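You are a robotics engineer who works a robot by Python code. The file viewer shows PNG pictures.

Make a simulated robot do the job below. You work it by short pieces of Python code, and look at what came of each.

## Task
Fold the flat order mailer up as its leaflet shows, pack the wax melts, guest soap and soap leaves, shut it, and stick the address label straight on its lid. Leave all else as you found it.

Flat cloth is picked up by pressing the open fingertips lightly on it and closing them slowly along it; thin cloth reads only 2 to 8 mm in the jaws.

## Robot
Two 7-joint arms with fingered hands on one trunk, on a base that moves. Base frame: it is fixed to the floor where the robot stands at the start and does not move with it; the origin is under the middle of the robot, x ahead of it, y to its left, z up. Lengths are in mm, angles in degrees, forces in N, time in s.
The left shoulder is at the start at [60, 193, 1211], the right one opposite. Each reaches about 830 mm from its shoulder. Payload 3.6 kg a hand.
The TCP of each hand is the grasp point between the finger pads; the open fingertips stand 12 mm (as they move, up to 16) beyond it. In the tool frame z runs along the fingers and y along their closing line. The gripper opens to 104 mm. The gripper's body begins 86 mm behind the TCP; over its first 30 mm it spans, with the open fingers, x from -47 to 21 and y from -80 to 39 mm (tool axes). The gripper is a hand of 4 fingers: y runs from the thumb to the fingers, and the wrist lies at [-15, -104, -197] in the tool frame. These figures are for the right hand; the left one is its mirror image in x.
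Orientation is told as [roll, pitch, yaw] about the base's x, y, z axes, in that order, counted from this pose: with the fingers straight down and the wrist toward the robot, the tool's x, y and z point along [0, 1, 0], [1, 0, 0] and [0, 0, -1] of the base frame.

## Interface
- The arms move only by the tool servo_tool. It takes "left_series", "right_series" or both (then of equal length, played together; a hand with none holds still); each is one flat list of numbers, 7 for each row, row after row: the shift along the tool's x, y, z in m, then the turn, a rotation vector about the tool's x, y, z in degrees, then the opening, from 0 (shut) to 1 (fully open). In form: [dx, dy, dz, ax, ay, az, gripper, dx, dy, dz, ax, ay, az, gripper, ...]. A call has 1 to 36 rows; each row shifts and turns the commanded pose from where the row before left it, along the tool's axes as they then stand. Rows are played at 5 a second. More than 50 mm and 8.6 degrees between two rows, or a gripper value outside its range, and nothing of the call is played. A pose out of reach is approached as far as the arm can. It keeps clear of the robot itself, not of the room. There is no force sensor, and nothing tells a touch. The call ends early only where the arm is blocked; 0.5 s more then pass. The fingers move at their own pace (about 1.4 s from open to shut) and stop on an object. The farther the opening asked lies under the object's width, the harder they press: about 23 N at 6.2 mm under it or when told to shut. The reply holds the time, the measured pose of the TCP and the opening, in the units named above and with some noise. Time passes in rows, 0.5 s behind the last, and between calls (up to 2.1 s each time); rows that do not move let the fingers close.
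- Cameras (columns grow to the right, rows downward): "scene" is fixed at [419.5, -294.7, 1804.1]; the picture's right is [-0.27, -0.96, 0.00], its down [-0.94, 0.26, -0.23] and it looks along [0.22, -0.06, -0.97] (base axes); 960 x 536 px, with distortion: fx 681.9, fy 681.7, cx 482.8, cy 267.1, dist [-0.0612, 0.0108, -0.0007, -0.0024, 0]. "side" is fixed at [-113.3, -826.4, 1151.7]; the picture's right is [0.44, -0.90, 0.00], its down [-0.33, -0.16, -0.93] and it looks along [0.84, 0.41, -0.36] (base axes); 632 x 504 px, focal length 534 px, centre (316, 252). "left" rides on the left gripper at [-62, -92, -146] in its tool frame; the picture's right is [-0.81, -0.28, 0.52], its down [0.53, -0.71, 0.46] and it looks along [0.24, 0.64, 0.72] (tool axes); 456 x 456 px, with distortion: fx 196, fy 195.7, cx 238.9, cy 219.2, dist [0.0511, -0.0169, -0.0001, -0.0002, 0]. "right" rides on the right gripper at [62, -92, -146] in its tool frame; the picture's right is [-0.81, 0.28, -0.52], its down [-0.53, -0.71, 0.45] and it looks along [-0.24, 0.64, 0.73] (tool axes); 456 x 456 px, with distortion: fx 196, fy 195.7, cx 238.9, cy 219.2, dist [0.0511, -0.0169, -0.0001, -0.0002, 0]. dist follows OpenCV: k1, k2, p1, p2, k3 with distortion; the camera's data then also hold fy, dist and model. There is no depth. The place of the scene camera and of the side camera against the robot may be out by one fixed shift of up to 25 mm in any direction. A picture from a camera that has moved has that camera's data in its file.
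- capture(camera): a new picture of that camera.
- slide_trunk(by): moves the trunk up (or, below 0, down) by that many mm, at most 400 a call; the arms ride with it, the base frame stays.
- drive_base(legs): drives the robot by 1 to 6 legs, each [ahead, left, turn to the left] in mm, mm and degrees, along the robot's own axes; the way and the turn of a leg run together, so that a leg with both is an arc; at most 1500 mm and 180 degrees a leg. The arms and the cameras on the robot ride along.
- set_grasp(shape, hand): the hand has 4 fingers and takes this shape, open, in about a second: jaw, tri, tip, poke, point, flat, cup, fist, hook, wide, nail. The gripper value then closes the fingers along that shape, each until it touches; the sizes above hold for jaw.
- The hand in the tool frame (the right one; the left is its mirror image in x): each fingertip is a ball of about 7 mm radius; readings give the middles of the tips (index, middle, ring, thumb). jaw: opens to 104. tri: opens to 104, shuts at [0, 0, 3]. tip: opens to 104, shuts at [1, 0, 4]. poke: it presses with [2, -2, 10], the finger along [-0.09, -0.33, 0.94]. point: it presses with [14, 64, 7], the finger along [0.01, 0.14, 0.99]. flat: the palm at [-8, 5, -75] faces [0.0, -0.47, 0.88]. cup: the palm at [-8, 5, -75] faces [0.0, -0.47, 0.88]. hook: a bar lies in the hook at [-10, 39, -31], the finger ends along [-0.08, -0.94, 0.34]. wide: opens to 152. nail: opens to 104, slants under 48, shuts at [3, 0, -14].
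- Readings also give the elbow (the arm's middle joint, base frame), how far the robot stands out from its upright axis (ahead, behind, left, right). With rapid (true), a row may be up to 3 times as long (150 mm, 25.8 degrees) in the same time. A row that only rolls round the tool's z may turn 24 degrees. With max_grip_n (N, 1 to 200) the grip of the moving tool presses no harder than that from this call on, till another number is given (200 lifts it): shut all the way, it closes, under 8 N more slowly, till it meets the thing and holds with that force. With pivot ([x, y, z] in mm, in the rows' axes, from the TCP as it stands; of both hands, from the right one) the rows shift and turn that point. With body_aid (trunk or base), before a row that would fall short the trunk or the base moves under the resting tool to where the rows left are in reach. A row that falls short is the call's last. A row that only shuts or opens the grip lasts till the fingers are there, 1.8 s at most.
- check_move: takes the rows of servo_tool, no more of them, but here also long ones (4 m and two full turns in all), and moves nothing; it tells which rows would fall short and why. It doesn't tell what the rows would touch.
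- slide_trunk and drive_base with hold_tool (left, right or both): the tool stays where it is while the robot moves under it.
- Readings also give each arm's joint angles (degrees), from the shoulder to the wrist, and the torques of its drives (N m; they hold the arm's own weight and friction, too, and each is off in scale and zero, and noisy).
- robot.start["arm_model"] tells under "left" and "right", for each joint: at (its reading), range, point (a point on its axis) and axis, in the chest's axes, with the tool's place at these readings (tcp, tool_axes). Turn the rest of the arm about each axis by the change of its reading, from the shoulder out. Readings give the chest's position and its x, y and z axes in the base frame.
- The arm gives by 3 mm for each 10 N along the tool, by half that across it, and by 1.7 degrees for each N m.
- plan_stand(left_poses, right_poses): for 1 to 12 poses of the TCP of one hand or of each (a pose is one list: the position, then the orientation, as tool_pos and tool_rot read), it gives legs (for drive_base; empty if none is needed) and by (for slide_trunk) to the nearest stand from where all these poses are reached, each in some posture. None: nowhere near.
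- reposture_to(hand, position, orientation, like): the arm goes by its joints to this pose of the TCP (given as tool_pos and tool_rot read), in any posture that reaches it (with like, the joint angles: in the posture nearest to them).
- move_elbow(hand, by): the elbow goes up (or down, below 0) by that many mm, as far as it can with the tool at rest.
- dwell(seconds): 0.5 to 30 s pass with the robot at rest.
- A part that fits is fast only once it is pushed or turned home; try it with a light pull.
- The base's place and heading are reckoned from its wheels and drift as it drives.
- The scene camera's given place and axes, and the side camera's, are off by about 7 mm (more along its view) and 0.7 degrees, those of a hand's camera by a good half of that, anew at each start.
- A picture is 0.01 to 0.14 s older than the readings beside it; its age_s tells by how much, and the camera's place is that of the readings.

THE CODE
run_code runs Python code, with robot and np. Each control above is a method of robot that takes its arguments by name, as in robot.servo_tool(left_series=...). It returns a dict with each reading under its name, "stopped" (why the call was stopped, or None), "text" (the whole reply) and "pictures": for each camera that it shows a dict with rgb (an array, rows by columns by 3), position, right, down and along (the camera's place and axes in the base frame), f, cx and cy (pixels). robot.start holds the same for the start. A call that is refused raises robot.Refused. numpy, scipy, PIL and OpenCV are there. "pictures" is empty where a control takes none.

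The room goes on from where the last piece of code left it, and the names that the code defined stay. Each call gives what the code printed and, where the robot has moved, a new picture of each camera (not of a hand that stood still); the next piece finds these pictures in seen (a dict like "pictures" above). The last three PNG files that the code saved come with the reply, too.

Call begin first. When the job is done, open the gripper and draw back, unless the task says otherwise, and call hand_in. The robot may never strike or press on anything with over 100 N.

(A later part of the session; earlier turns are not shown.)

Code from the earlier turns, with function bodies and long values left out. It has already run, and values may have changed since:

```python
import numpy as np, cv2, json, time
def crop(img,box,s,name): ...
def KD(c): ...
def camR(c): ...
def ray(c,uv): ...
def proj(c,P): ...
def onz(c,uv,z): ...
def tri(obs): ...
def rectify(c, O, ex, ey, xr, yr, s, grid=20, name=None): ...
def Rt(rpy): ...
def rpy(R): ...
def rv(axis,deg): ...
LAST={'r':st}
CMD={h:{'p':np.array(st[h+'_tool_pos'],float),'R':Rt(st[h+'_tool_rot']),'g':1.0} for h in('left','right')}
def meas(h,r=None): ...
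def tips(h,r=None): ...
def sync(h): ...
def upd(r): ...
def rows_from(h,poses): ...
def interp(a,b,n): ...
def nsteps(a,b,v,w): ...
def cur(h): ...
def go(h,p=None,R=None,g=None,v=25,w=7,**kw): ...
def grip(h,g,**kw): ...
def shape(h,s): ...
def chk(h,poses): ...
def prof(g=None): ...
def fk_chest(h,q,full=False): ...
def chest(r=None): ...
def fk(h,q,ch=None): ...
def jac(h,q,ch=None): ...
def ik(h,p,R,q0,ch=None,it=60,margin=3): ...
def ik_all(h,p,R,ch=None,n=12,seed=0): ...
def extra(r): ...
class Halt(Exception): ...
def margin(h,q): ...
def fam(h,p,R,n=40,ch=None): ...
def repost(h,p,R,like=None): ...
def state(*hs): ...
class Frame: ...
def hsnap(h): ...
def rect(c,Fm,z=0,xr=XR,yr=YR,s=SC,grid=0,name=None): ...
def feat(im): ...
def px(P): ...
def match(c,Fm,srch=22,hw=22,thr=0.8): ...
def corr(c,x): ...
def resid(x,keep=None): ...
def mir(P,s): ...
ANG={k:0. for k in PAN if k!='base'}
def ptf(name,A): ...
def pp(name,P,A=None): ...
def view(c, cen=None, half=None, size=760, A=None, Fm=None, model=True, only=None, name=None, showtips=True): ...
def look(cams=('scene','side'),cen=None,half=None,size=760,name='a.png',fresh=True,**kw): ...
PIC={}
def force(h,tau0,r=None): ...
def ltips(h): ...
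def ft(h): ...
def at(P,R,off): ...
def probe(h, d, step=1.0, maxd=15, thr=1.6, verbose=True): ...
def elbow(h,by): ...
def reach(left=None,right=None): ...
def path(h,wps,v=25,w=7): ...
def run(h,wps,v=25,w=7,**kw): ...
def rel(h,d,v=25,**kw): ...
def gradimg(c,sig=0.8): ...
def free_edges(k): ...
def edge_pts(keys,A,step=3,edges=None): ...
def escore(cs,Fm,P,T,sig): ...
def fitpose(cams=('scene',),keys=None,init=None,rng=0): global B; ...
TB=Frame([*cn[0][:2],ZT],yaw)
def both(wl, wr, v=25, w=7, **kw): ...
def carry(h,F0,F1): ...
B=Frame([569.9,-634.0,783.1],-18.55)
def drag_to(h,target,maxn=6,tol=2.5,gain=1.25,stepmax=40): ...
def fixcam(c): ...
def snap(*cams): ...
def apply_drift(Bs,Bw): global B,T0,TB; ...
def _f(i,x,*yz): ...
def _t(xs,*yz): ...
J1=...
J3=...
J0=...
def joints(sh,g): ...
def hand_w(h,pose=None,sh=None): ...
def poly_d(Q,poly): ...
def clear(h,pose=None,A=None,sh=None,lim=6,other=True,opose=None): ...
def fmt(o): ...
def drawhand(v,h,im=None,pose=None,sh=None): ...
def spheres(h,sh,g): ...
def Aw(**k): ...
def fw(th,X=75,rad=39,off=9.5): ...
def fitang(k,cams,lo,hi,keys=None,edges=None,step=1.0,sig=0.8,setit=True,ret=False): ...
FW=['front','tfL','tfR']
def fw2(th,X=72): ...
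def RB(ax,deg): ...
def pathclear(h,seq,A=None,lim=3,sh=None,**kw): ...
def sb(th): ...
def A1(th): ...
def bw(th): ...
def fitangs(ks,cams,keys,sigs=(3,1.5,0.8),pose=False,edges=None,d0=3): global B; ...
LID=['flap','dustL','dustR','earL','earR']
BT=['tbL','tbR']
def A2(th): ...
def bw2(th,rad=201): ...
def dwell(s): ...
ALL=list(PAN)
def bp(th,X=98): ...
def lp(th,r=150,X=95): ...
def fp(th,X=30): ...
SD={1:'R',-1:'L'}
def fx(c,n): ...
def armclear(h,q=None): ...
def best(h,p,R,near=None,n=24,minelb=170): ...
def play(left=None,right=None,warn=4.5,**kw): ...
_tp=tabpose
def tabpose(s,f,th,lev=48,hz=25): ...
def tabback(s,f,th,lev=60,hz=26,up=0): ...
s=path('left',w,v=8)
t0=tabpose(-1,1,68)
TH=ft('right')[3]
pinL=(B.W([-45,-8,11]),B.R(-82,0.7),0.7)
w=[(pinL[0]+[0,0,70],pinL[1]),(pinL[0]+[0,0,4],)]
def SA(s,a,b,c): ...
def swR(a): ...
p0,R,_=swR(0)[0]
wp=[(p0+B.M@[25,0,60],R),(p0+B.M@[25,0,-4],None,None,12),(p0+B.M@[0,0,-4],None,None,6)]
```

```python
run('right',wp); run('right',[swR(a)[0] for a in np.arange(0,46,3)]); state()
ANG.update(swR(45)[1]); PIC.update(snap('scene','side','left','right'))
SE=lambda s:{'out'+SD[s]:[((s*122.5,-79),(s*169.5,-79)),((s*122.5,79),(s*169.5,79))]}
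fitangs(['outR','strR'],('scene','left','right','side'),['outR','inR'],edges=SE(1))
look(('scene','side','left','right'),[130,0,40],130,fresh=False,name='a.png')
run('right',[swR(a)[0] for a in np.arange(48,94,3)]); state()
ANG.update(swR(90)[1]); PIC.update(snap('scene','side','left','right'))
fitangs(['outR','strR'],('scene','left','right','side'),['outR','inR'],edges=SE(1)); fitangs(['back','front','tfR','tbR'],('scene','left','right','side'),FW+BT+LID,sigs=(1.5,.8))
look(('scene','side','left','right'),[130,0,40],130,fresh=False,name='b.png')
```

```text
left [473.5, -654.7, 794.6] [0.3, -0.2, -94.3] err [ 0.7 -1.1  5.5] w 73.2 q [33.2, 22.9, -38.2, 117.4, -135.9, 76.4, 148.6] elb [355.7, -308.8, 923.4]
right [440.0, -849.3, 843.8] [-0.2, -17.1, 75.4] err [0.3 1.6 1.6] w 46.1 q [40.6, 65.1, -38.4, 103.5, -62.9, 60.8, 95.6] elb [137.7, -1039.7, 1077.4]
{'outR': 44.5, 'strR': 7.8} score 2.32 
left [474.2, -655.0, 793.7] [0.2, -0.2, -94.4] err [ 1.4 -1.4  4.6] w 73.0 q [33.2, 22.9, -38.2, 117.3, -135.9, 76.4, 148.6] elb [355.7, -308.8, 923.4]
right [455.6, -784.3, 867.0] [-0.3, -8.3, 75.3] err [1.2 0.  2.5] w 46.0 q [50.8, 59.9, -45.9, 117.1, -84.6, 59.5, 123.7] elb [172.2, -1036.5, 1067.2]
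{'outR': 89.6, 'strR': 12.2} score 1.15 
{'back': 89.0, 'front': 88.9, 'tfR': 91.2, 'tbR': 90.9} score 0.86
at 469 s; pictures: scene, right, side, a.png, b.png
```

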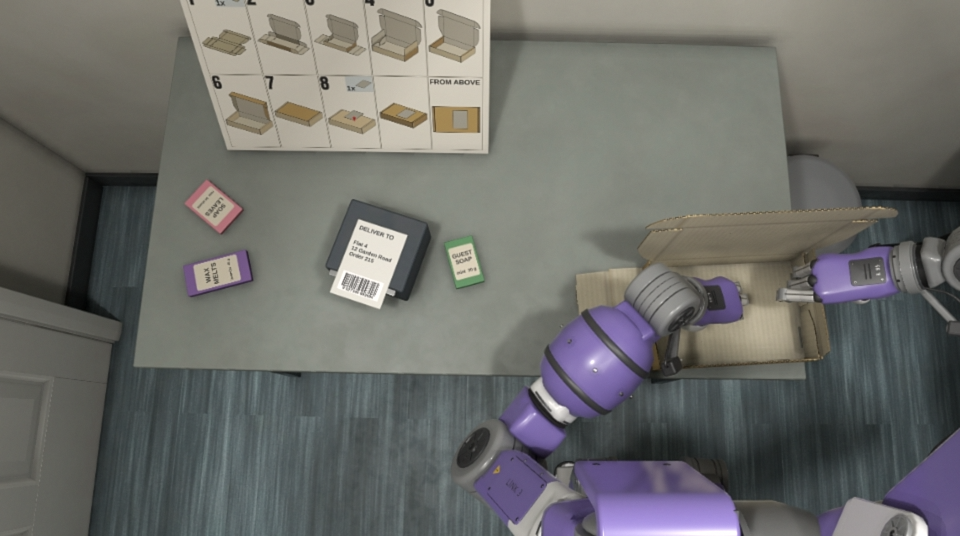

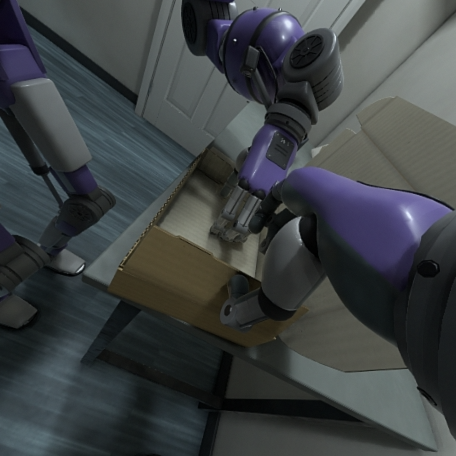

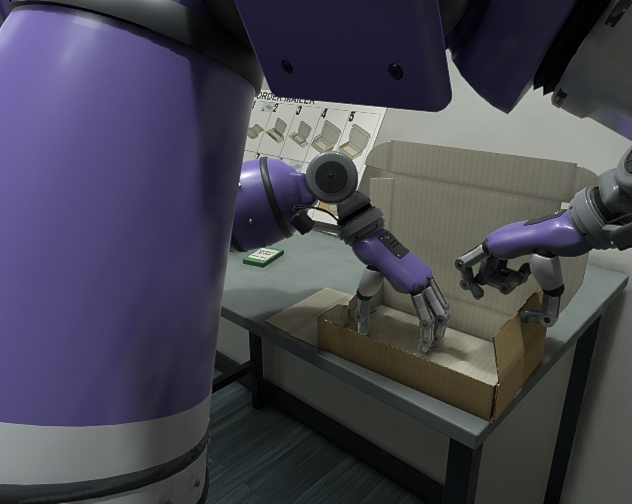

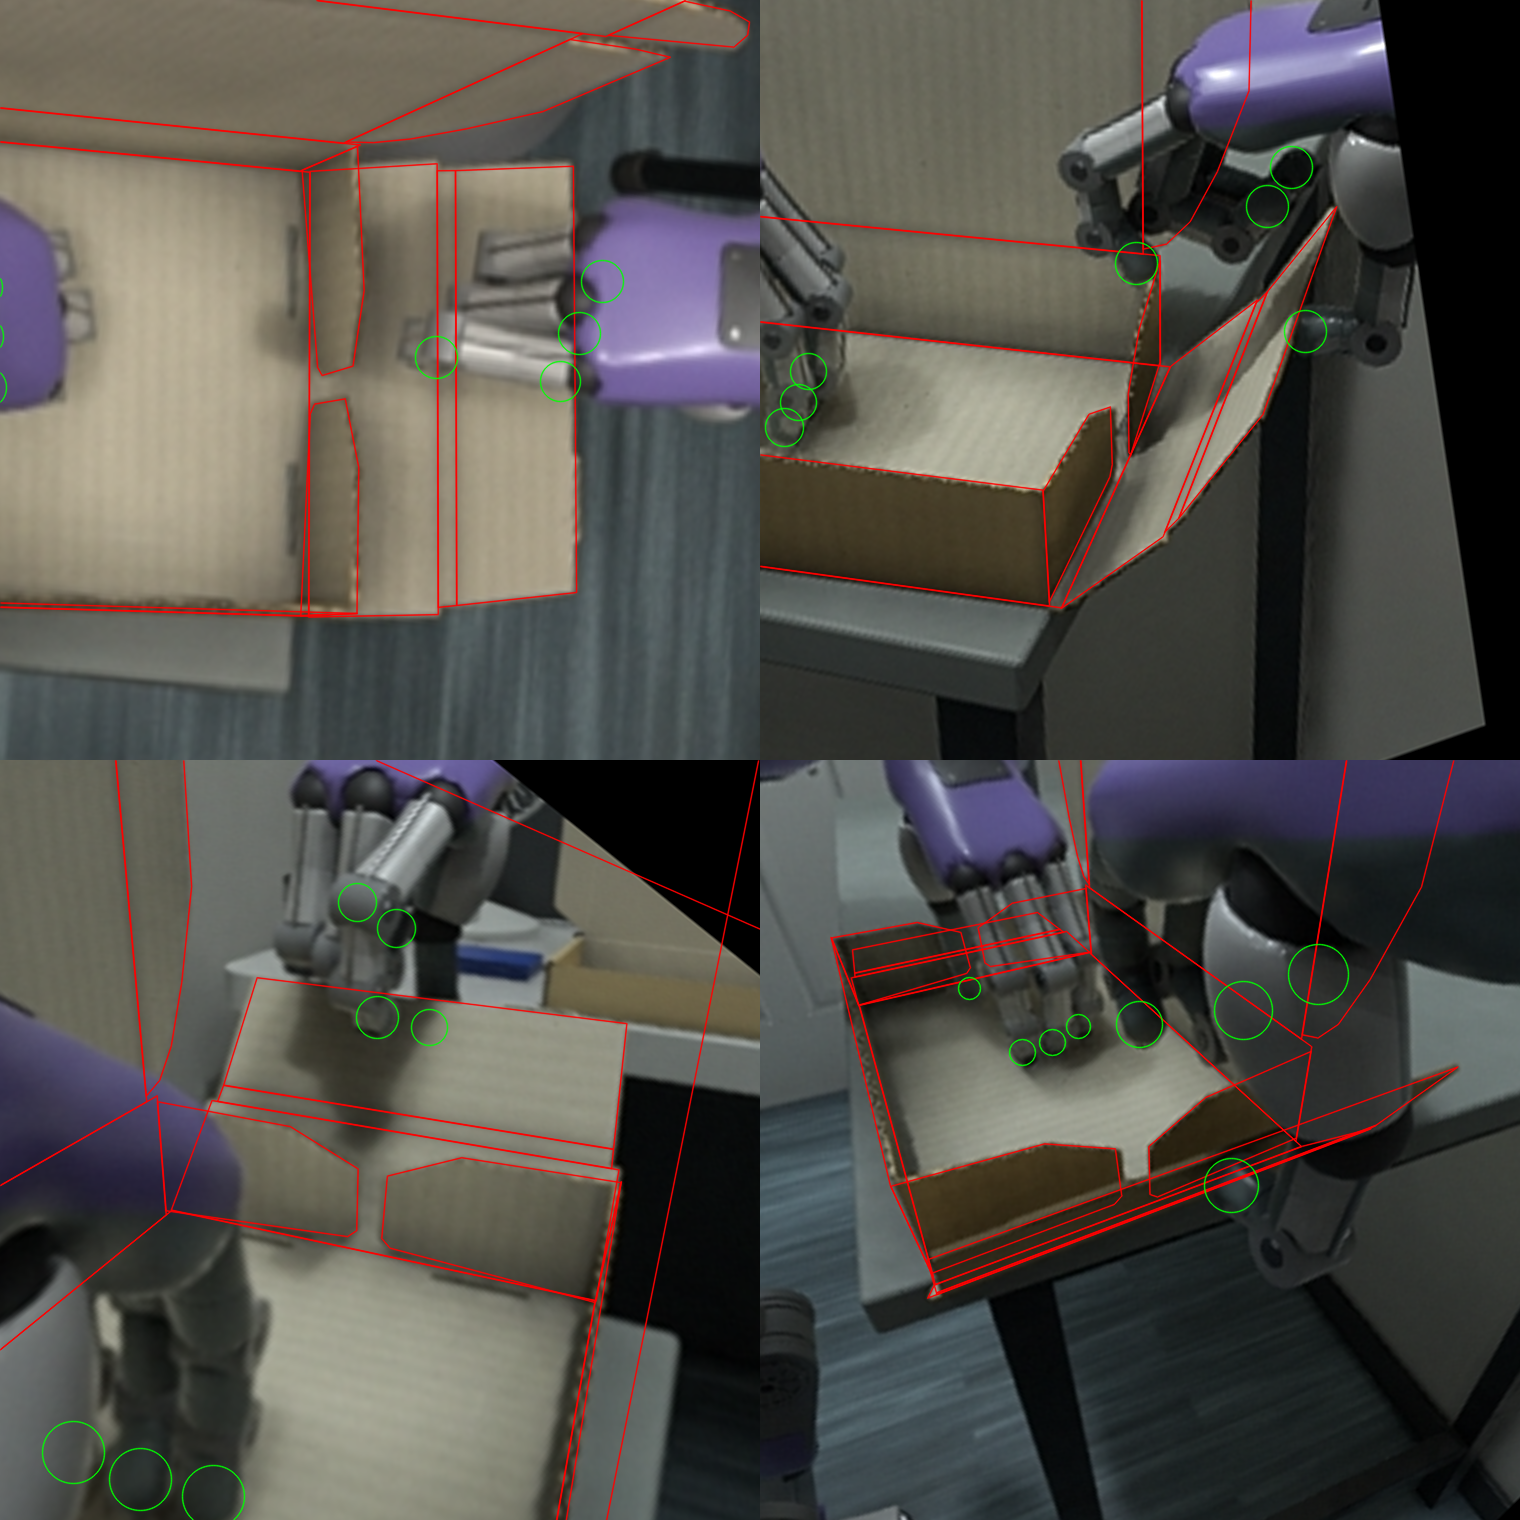

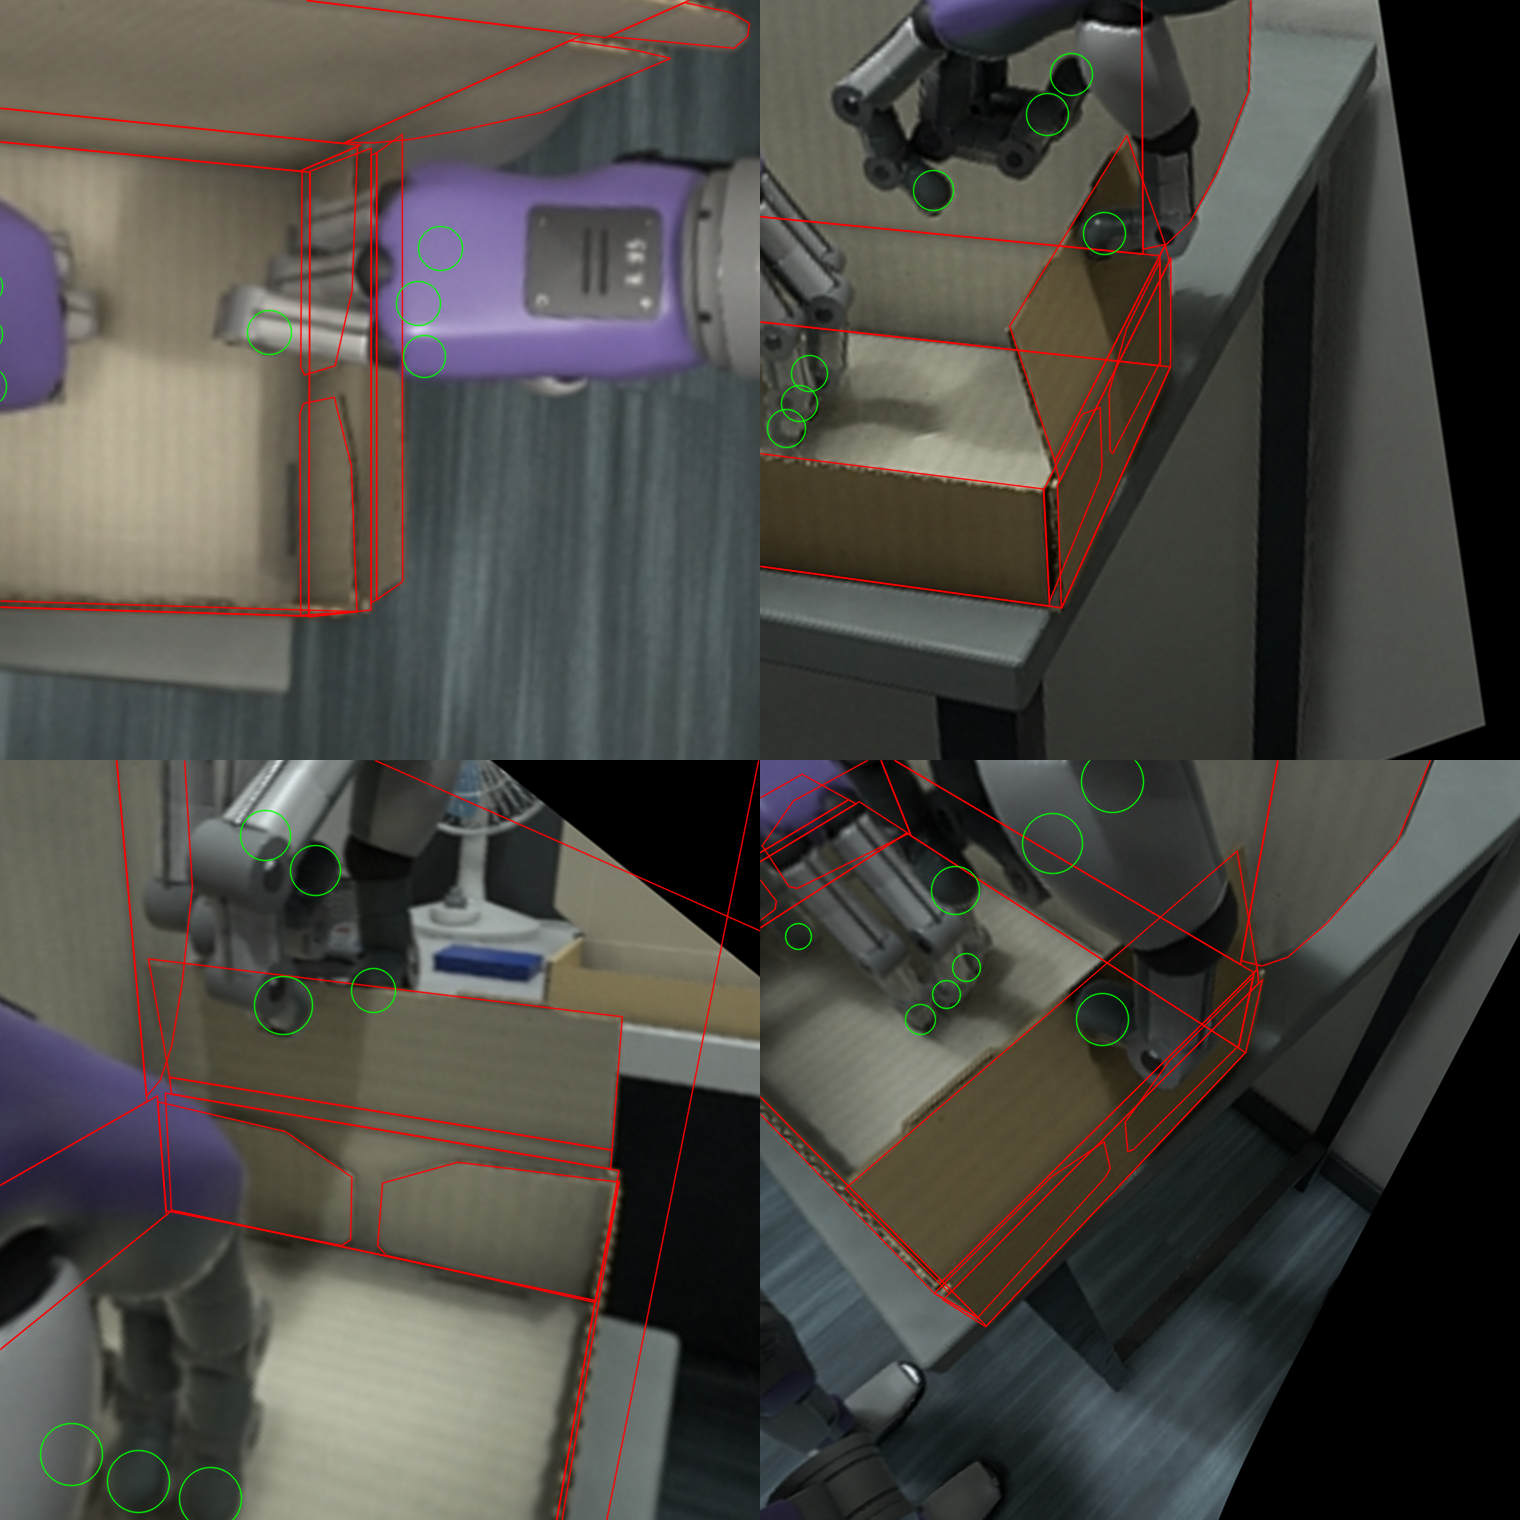

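```python
import inspect
print(ANG)
state()
```

```text
{'front': 88.9, 'back': 89.0, 'lid': -0.5, 'flap': 0.0, 'tfR': 91.2, 'tbR': 90.9, 'outR': 89.6, 'strR': 12.2, 'inR': 5, 'dustR': 0, 'earR': 0.0, 'tfL': 86.3, 'tbL': 82.5, 'outL': 0.0, 'strL': 0.0, 'inL': 0.0, 'dustL': 0.0, 'earL': 0.0}
left [474.2, -655.0, 793.7] [0.2, -0.2, -94.4] err [ 1.4 -1.4  4.6] w 73.0 q [33.2, 22.9, -38.2, 117.3, -135.9, 76.4, 148.6] elb [355.7, -308.8, 923.4]
right [455.6, -784.3, 867.0] [-0.3, -8.3, 75.3] err [1.2 0.  2.5] w 46.0 q [50.8, 59.9, -45.9, 117.1, -84.6, 59.5, 123.7] elb [172.2, -1036.5, 1067.2]
at 469 s; pictures: none, as the robot has not moved
```

```python
look(('scene','side'),cen=B.W([40,0,30]),half=200,name='a.png')
look(('left','right'),cen=B.W([100,0,40]),half=130,name='b.png')
```

```text
at 469 s; pictures: a.png, b.png
```

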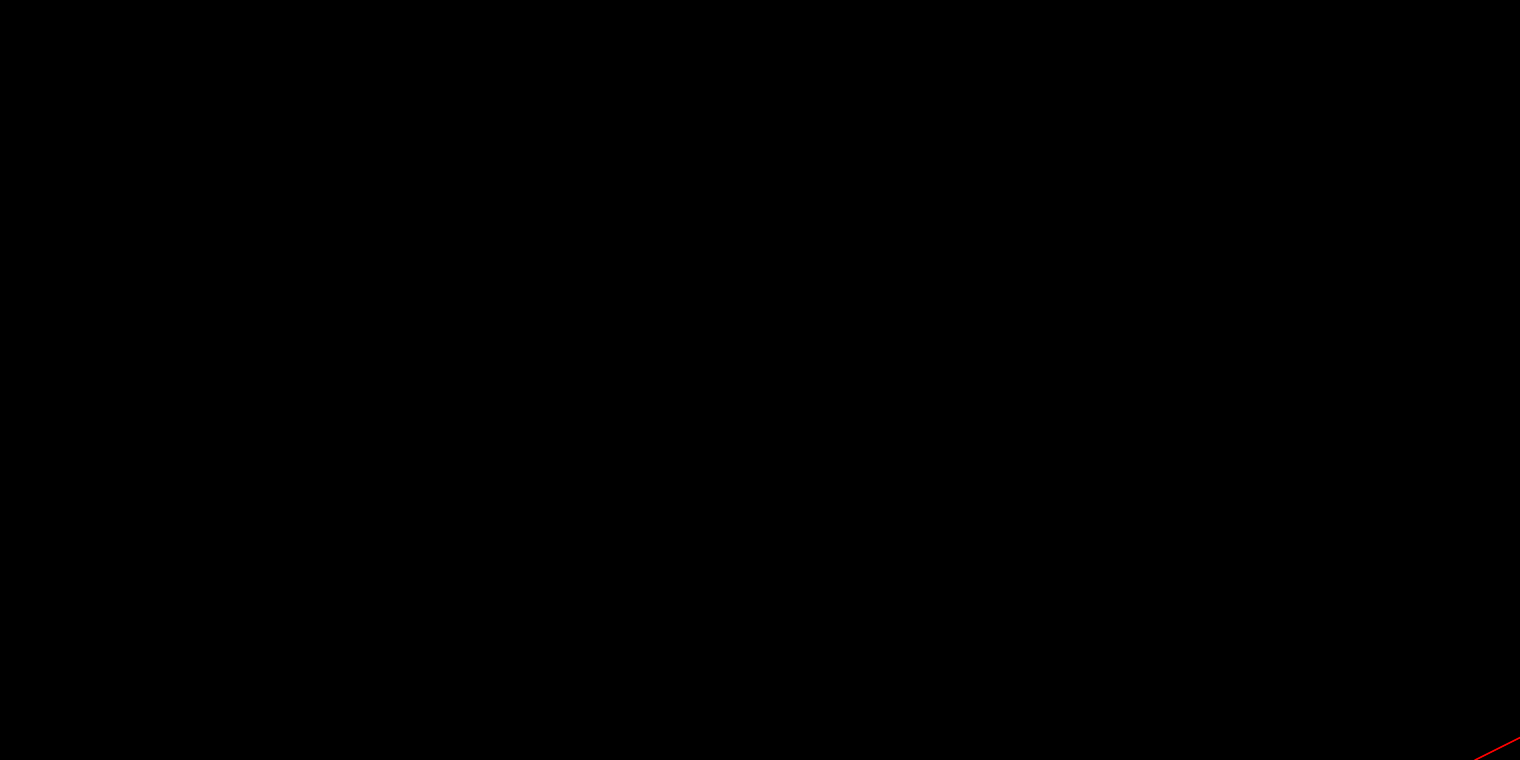

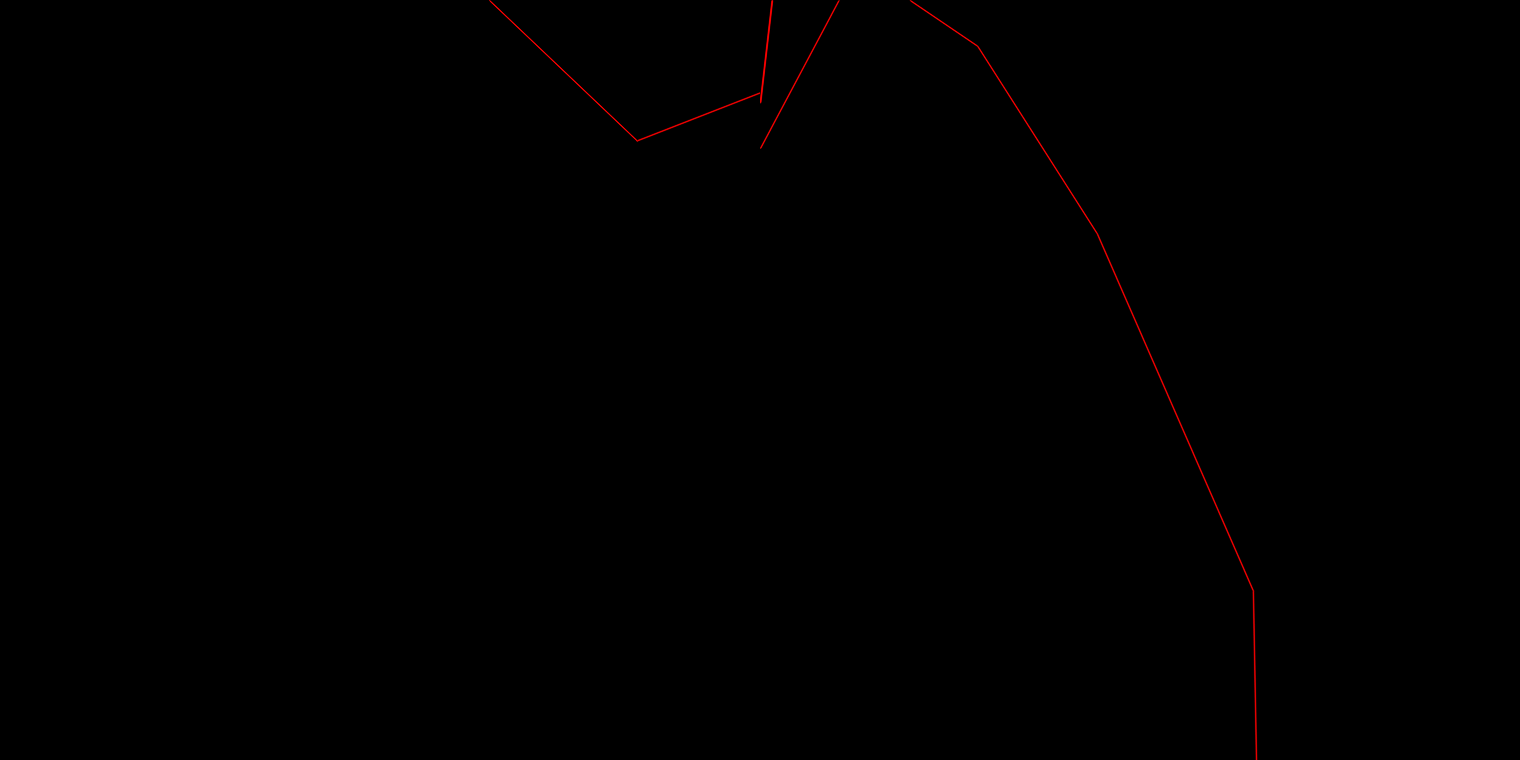

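```python
look(('scene','side'),cen=[40,0,30],half=200,name='a.png')
look(('left','right'),cen=[100,0,40],half=130,name='b.png')
```

```text
at 469 s; pictures: a.png, b.png
```

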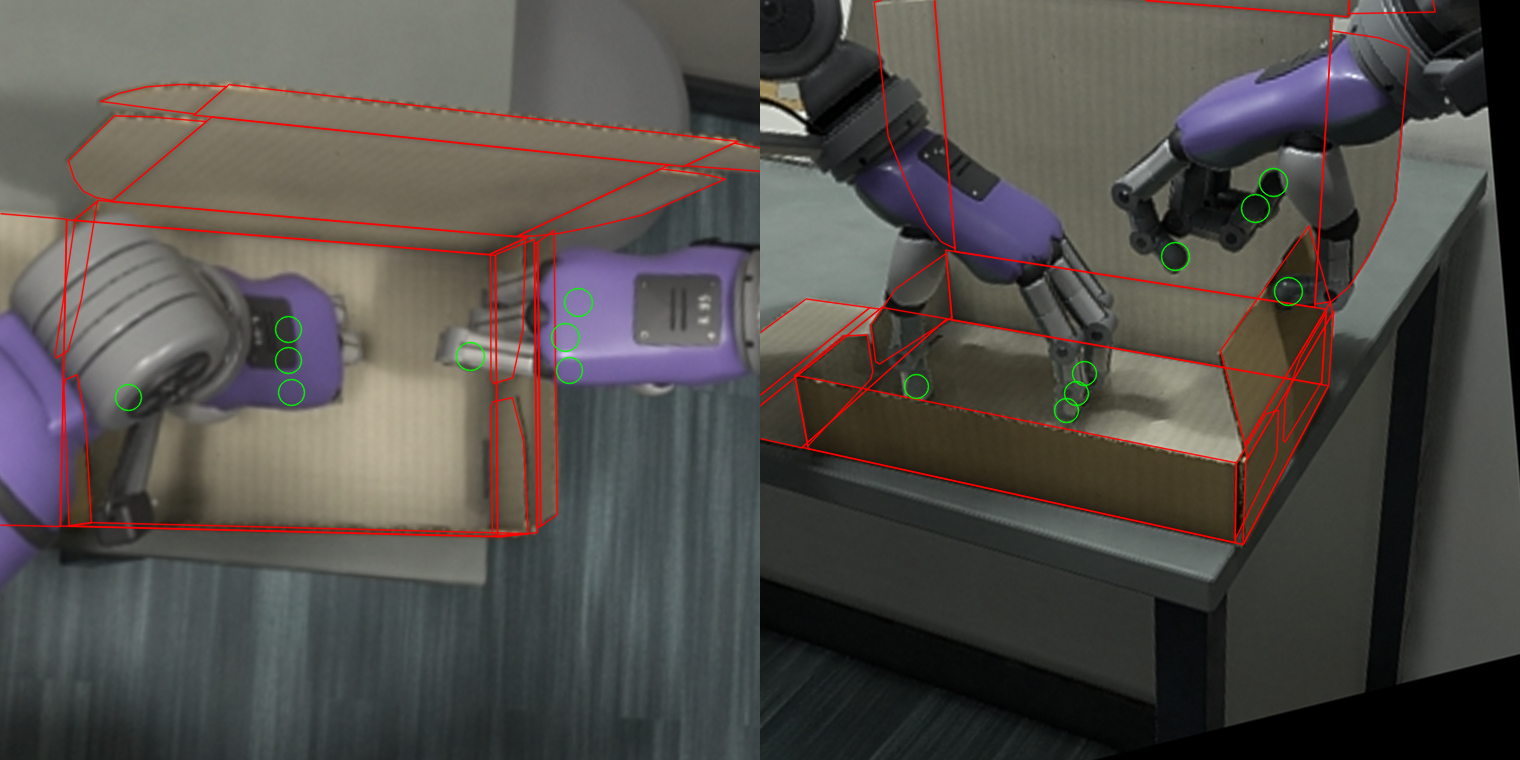

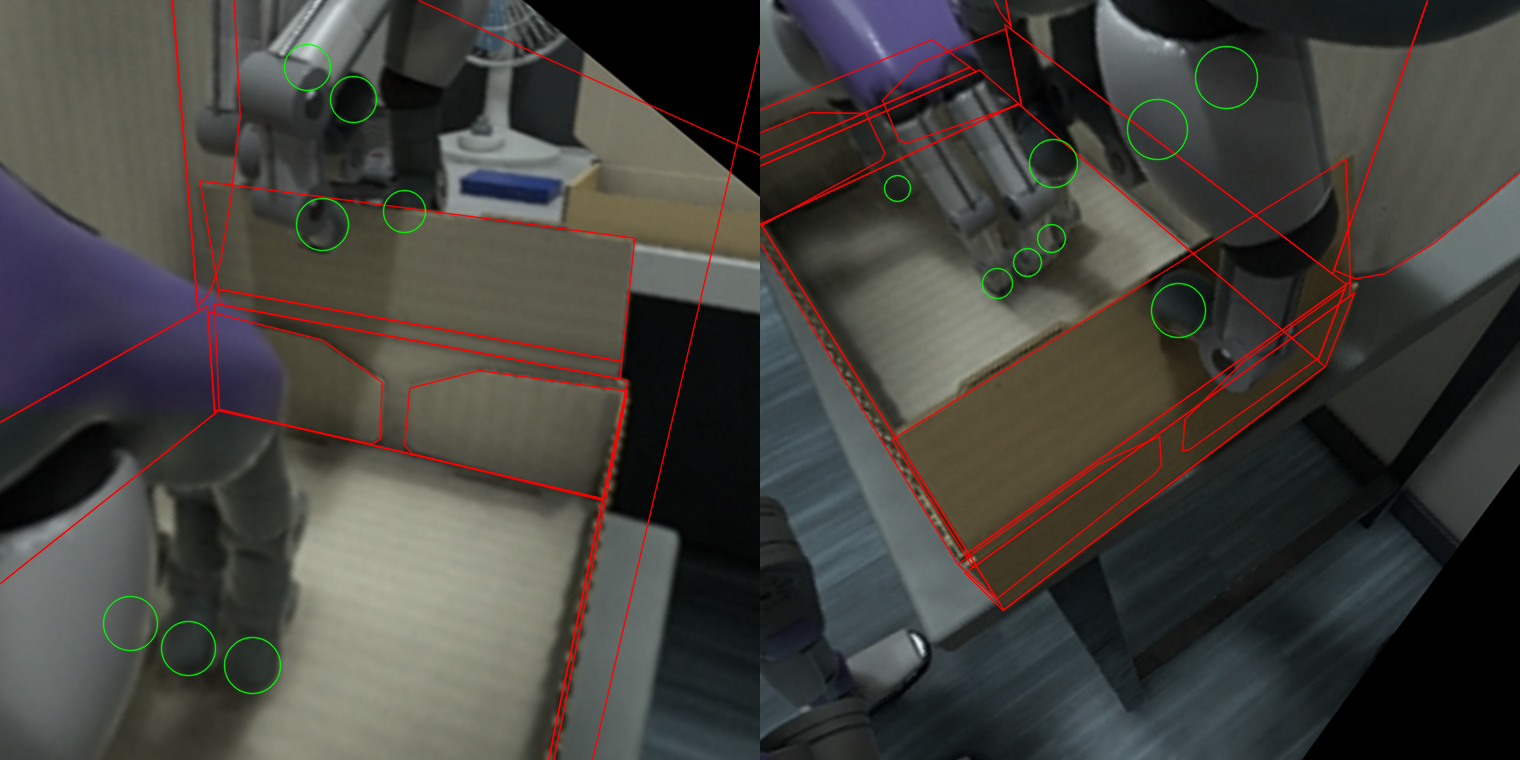

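```python
print(LAST['r']['right_fingertips'] if 'right_fingertips' in LAST['r'] else list(LAST['r'].keys()))
print(J0,J3,J1)
def jawpose(s,F,T,Y=-11):
    # fingertips' centre F=(X,z), thumb centre T=(X,z); s=+1 right wall
    F=np.array(F,float);T=np.array(T,float); d=np.linalg.norm(F-T); g=(d-15)/104
    pit=-np.degrees(np.arctan2(F[1]-T[1],abs(T[0]-F[0])))
    R=B.R(90*s,pit); M=(F+T)/2
    return (at([M[0],Y,M[1]],R,[0,0,3]),R,float(np.clip(g,0,1)))
def rollF(s,a,t,r,off=8.5):
    b=min(t*0.55,90) if t<163.6 else 90; A=SA(s,a,b,t-b)
    P=pp('in'+SD[s],(s*(176.5+r),0,-off),A); return P[[0,2]],A
for a,t,r,T in [(57,10,34,None),(75,12,34,None),(90,17,34,None),(91,45,34,None),(91,70,34,None),(91,90,34,(134,27)),(91,110,34,(131.5,26)),(91,135,33,(131,25)),(90,160,32,(131,20)),(90,180,32,(131,15))]:
    F,A=rollF(1,a,t,r)
    if T is None:
        pit=np.interp(a+t,[67,107,161],[50,48,38]); T=F+62*np.array([np.cos(np.radians(pit)),-np.sin(np.radians(pit))])
    ps=jawpose(1,F,T); sol=best('right',ps[0],ps[1],near=np.array(LAST['r']['right_joint angles']),n=10)
    print(a,t,F.round(1),np.round(T,1),'g %.2f'%ps[2],np.round(rpy(ps[1]),0),fmt(clear('right',ps,A,'jaw',lim=5)),sol[0].round() if sol else None)
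```

```text
[[0.9, 29.3, -14.4], [-8.7, -4.4, -47.2], [-25.7, -6.5, -55.0], [1.5, -30.9, -14.8]]
[[[  9.   33.  -88. ]
  [  8.   16.  -38. ]
  [  7.   10.  -13. ]
  [  6.    4.    4. ]]

 [[-11.   37.  -88. ]
  [-11.   40.  -34. ]
  [-11.   24.   -9. ]
  [-11.    4.    3. ]]

 [[-31.   33.  -86. ]
  [-29.7  35.  -38. ]
  [-28.3  21.  -12. ]
  [-27.    4.    0. ]]

 [[  3.  -17.  -90. ]
  [  2.  -20.  -50. ]
  [  1.   -8.  -18. ]
  [  0.   -6.    3. ]]] [[[  9.   33.  -88. ]
  [  8.   32.  -38. ]
  [  7.   30.  -13. ]
  [  6.   22.    4. ]]

 [[-11.   37.  -88. ]
  [-11.   52.  -38. ]
  [-11.   42.  -11. ]
  [-11.   23.    4. ]]

 [[-31.   33.  -86. ]
  [-29.7  49.  -41. ]
  [-28.3  40.  -13. ]
  [-27.   23.    0. ]]

 [[  3.  -17.  -90. ]
  [  2.  -34.  -52. ]
  [  1.  -27.  -19. ]
  [  0.  -23.    3. ]]] [[[  9.  33. -88.]
  [  8.  50. -40.]
  [  7.  55. -14.]
  [  6.  58.   3.]]

 [[-11.  37. -88.]
  [-11.  66. -42.]
  [-11.  68. -14.]
  [-11.  59.   4.]]

 [[-31.  33. -86.]
  [-30.  61. -46.]
  [-29.  66. -18.]
  [-28.  59.   0.]]

 [[  3. -17. -90.]
  [  2. -39. -52.]
  [  1. -54. -20.]
  [  0. -60.   2.]]]
57 10 [172.4  73.6] [212.3  26.1] g 0.45 [  0. -50.  77.] inR/middle.2:-5.5, inR/ring.2:-2.2, inR/middle.tip:-0.8, inR/index.tip:0.2, inR/ring.tip:1.0, inR/index.2:1.1, inR/middle.1:1.1, inR/ring.1:2.5 [ 31.  44. -13.  68. -48.  99.  71.]
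75 12 [146.   85.8] [186.6  39. ] g 0.45 [  0. -49.  77.] inR/middle.2:-1.2, inR/middle.tip:-1.1, inR/index.tip:-0.2, inR/ring.2:1.7, inR/ring.tip:1.8, inR/index.2:2.5, inR/middle.1:4.3 [ 28.  45. -13.  77. -48.  93.  75.]
90 17 [119.6  88.9] [161.   42.8] g 0.45 [  0. -48.  77.] inR/middle.tip:-1.3, inR/index.tip:-0.7, inR/middle.2:1.0, inR/ring.tip:2.3, inR/index.2:3.6, inR/ring.2:4.5 [ 27.  45. -15.  83. -49.  87.  77.]
91 45 [100.1  83. ] [145.7  41. ] g 0.45 [ -0. -43.  77.] inR/middle.tip:-1.5, inR/index.tip:-1.3, inR/ring.tip:2.5, inR/middle.2:3.6, inR/index.2:4.4 [ 27.  47. -17.  89. -52.  81.  81.]
91 70 [87.8 71.5] [136.7  33.3] g 0.45 [ -0. -38.  77.] inR/index.tip:-1.6, inR/middle.tip:-1.5, inR/ring.tip:2.3, inR/index.2:4.3 [ 27.  48. -20.  93. -56.  76.  83.]
91 90 [82.1 59.4] [134  27] g 0.44 [  0. -32.  77.] inR/index.tip:-1.8, inR/middle.tip:-1.4, inR/ring.tip:1.9, outR/thumb.tip:2.6, inR/index.2:4.0 [ 28.  50. -23.  97. -61.  71.  87.]
91 110 [80.7 46.1] [131.5  26. ] g 0.38 [  0. -22.  77.] inR/index.tip:-1.9, inR/middle.tip:-1.3, outR/thumb.tip:-0.0, inR/ring.tip:1.6, outR/thumb.2:3.7, inR/index.2:3.8, tfR/thumb.tip:4.9 [ 32.  54. -29. 104. -71.  65.  97.]
91 135 [85.9 30.9] [131  25] g 0.29 [ 0. -8. 77.] inR/index.tip:-2.0, inR/middle.tip:-1.2, outR/thumb.tip:-0.7, inR/ring.tip:1.1, outR/thumb.2:1.7, inR/index.2:3.5, tfR/thumb.tip:4.3 [ 38.  56. -36. 111. -88.  64. 113.]
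90 160 [96.6 20.1] [131  20] g 0.19 [-0. -0. 77.] inR/index.tip:-2.7, inR/middle.tip:-2.0, outR/thumb.tip:-1.6, inR/ring.tip:-0.8, outR/thumb.2:-0.5, inR/index.2:1.5, outR/thumb.1:1.7, tfR/thumb.tip:3.8 [ 40.  54. -38. 113. -97.  67. 120.]
90 180 [107.  15.] [131  15] g 0.09 [-0. -0. 77.] inR/index.tip:-3.3, inR/middle.tip:-3.0, inR/ring.tip:-3.0, outR/thumb.tip:-2.1, outR/thumb.2:-1.2, inR/index.2:-1.1, tfR/index.tip:-0.1, tbR/ring.tip:0.5 [ 39.  55. -38. 112. -97.  67. 119.]
at 469 s; pictures: none, as the robot has not moved
```

```python
A57=SA(1,57,3,2)
seq=[swR(a)[0] for a in (85,75,65,55,48)]
for ps in seq[3:]: print(fmt(clear('right',ps,A57,'nail',lim=6)))
p_,R_,g_=seq[-1]
print(B.L(p_))
seq2=[(p_+B.M@np.array(d),R_,g_) for d in ([8,0,8],[14,0,25],[20,0,50],[25,0,70])]
for ps in seq2: print(B.L(ps[0]),fmt(clear('right',ps,A57,'nail',lim=6)))
```

```text
inR/thumb.tip:-2.6, inR/thumb.2:2.8

[150.7   2.7  62.1]
[158.7   2.7  70.1] 
[164.7   2.7  87.1] 
[170.7   2.7 112.1] 
[175.7   2.7 132.1]
at 469 s; pictures: none, as the robot has not moved
```

```python
run('right',seq,v=12,w=5)
snap_=snap('scene','side','left','right');PIC.update(snap_)
ANG.update(outR=57,strR=3,inR=2)
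fitangs(['outR','strR'],('left','right','scene'),['inR'],edges=SE(1))
look(('left','right'),cen=[140,0,40],half=130,name='b.png',fresh=False)
print(fmt(clear('right',lim=8)))
for ps in seq2: print(B.L(ps[0]),fmt(clear('right',ps,None,'nail',lim=6)))
```

```text
{'outR': 53.2, 'strR': 5.4} score 1.44 
inR/thumb.tip:4.2
[158.7   2.7  70.1] 
[164.7   2.7  87.1] 
[170.7   2.7 112.1] 
[175.7   2.7 132.1]
at 471 s; pictures: scene, right, side, b.png
```

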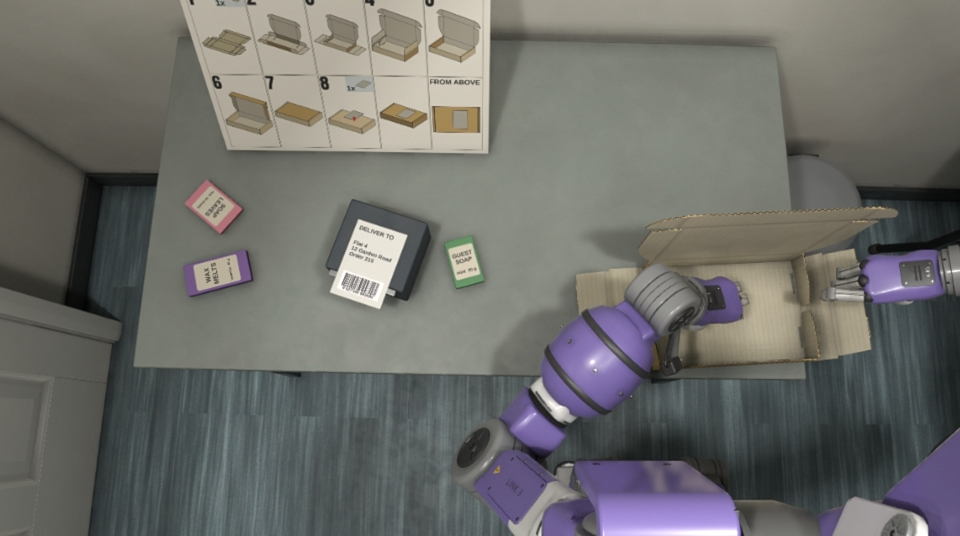

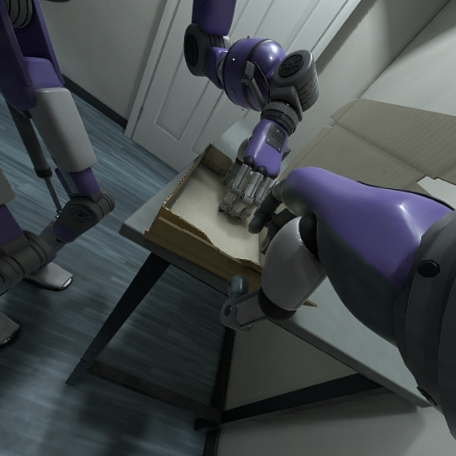

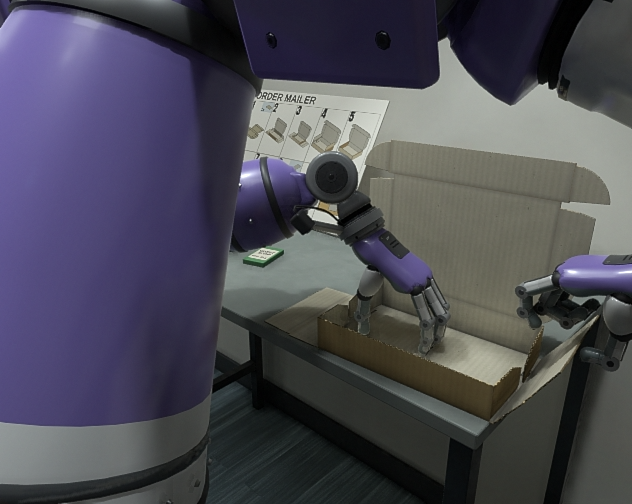

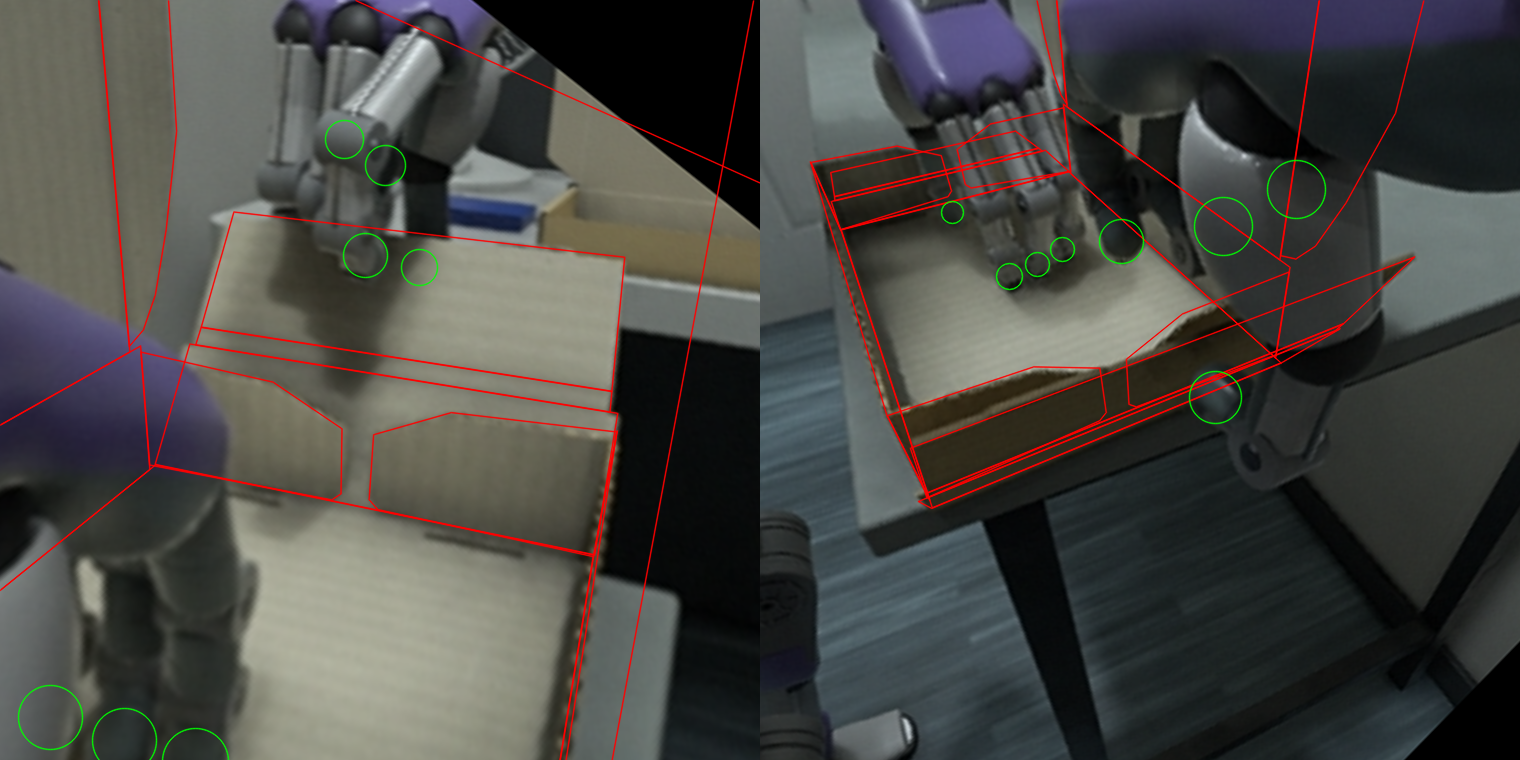

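```python
run('right',seq2,v=20)
def rollpose(s,a,t,r=35,T=None,pit=None,off=8.5,Y=-11,d=62):
    F,A=rollF(s,a,t,r,off)
    if T is None:
        if pit is None: pit=np.interp(a+t,[55,67,107,161],[62,60,50,38])
        T=F+d*np.array([s*np.cos(np.radians(pit)),-np.sin(np.radians(pit))])
    else: T=(s*T[0],T[1])
    return jawpose(s,F,T,Y),A
ps0,A0=rollpose(1,53,7,37)
pre=(ps0[0]+B.M@np.array([22,0,0]),ps0[1],ps0[2])
pre2=(ps0[0]+B.M@np.array([55,0,45]),ps0[1],ps0[2])
print(B.L(pre2[0]),fmt(clear('right',(pre2[0],pre2[1],1.0),None,'jaw',lim=10)),'|',fmt(clear('right',pre,None,'jaw',lim=10)),'|',fmt(clear('right',ps0,None,'jaw',lim=6)))
print(pathclear('right',path('right',[(pre2[0],pre2[1],0.44)]),lim=8,sh='nail'))
run('right',[(pre2[0],pre2[1],0.44)],v=25)
shape('right','jaw'); grip('right',pre[2])
print(pathclear('right',path('right',[pre]),lim=8))
state('right'); print(ft('right'))
```

```text
[253.1 -11.   90.5]  |  | inR/middle.2:-2.1, inR/middle.tip:-0.1, inR/ring.2:0.3, inR/index.tip:0.9, inR/ring.tip:2.0, inR/index.2:2.3, inR/middle.1:4.7


right [403.7, -943.9, 875.3] [0.2, -61.1, 77.1] err [-1.2  0.7  1.7] w 46.1 q [42.8, 51.3, -31.3, 50.1, -27.4, 111.3, 63.5] elb [172.8, -1010.4, 1021.2]
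[[  6.   29.7   4.3]
 [-11.4  29.7   3.9]
 [-26.5  31.9  -0.3]
 [  0.7 -31.4   3. ]]
at 477 s; pictures: scene, right, side
```

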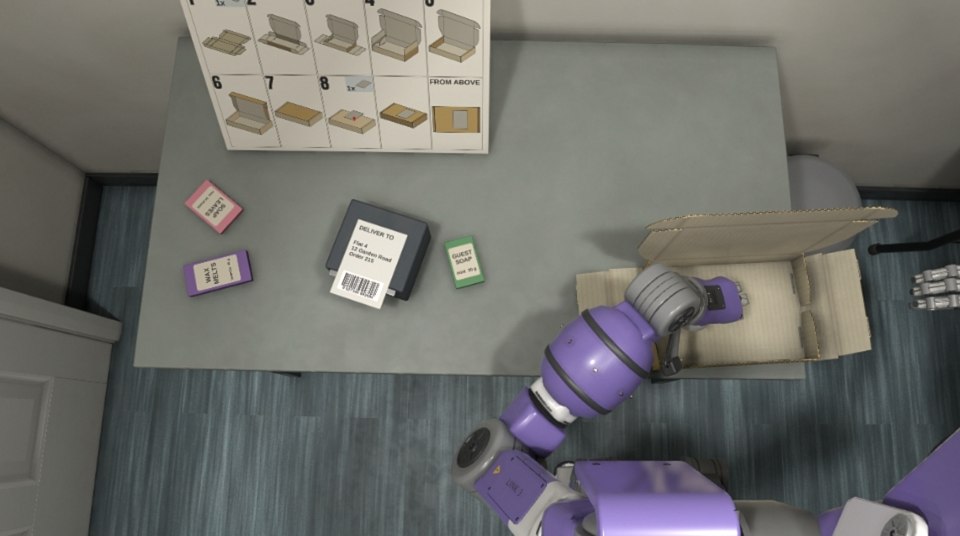

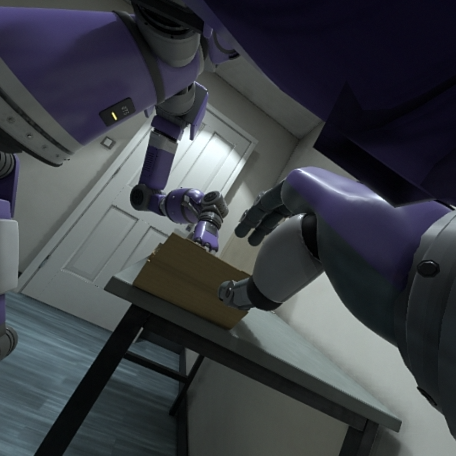

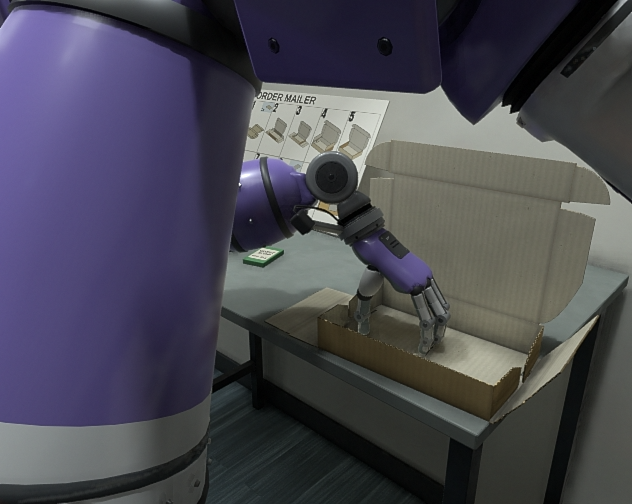

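```python
run('right',[pre],v=22)
seq=[rollpose(1,a,t,r)[0] for a,t,r in [(53,7,37),(62,8,37),(72,10,36),(82,13,36),(90,17,35),(92,28,35),(92,45,35)]]
seq=[(p,R,pre[2]) for p,R,g in seq]
run('right',seq,v=9,w=4)
ANG.update(outR=92,strR=25,inR=18)
PIC.update(snap('scene','side','left','right'))
fitangs(['outR','strR','inR'],('left','right','side'),['inR','strR'],edges=SE(1))
look(('left','right'),cen=[110,0,40],half=120,name='b.png',fresh=False)
state()
```

```text
{'outR': 95.8, 'strR': -4.1, 'inR': 44.0} score 1.40 
left [472.5, -655.6, 793.8] [0.2, -0.2, -94.3] err [-0.3 -2.   4.7] w 72.8 q [33.2, 22.9, -38.2, 117.3, -136.0, 76.4, 148.6] elb [357.9, -307.3, 923.9]
right [432.0, -817.1, 849.4] [0.0, -43.2, 77.5] err [-1.2  0.   2.1] w 46.5 q [33.8, 56.5, -34.5, 89.6, -39.3, 72.3, 72.5] elb [136.5, -1016.9, 1033.5]
at 482 s; pictures: scene, right, side, b.png
```

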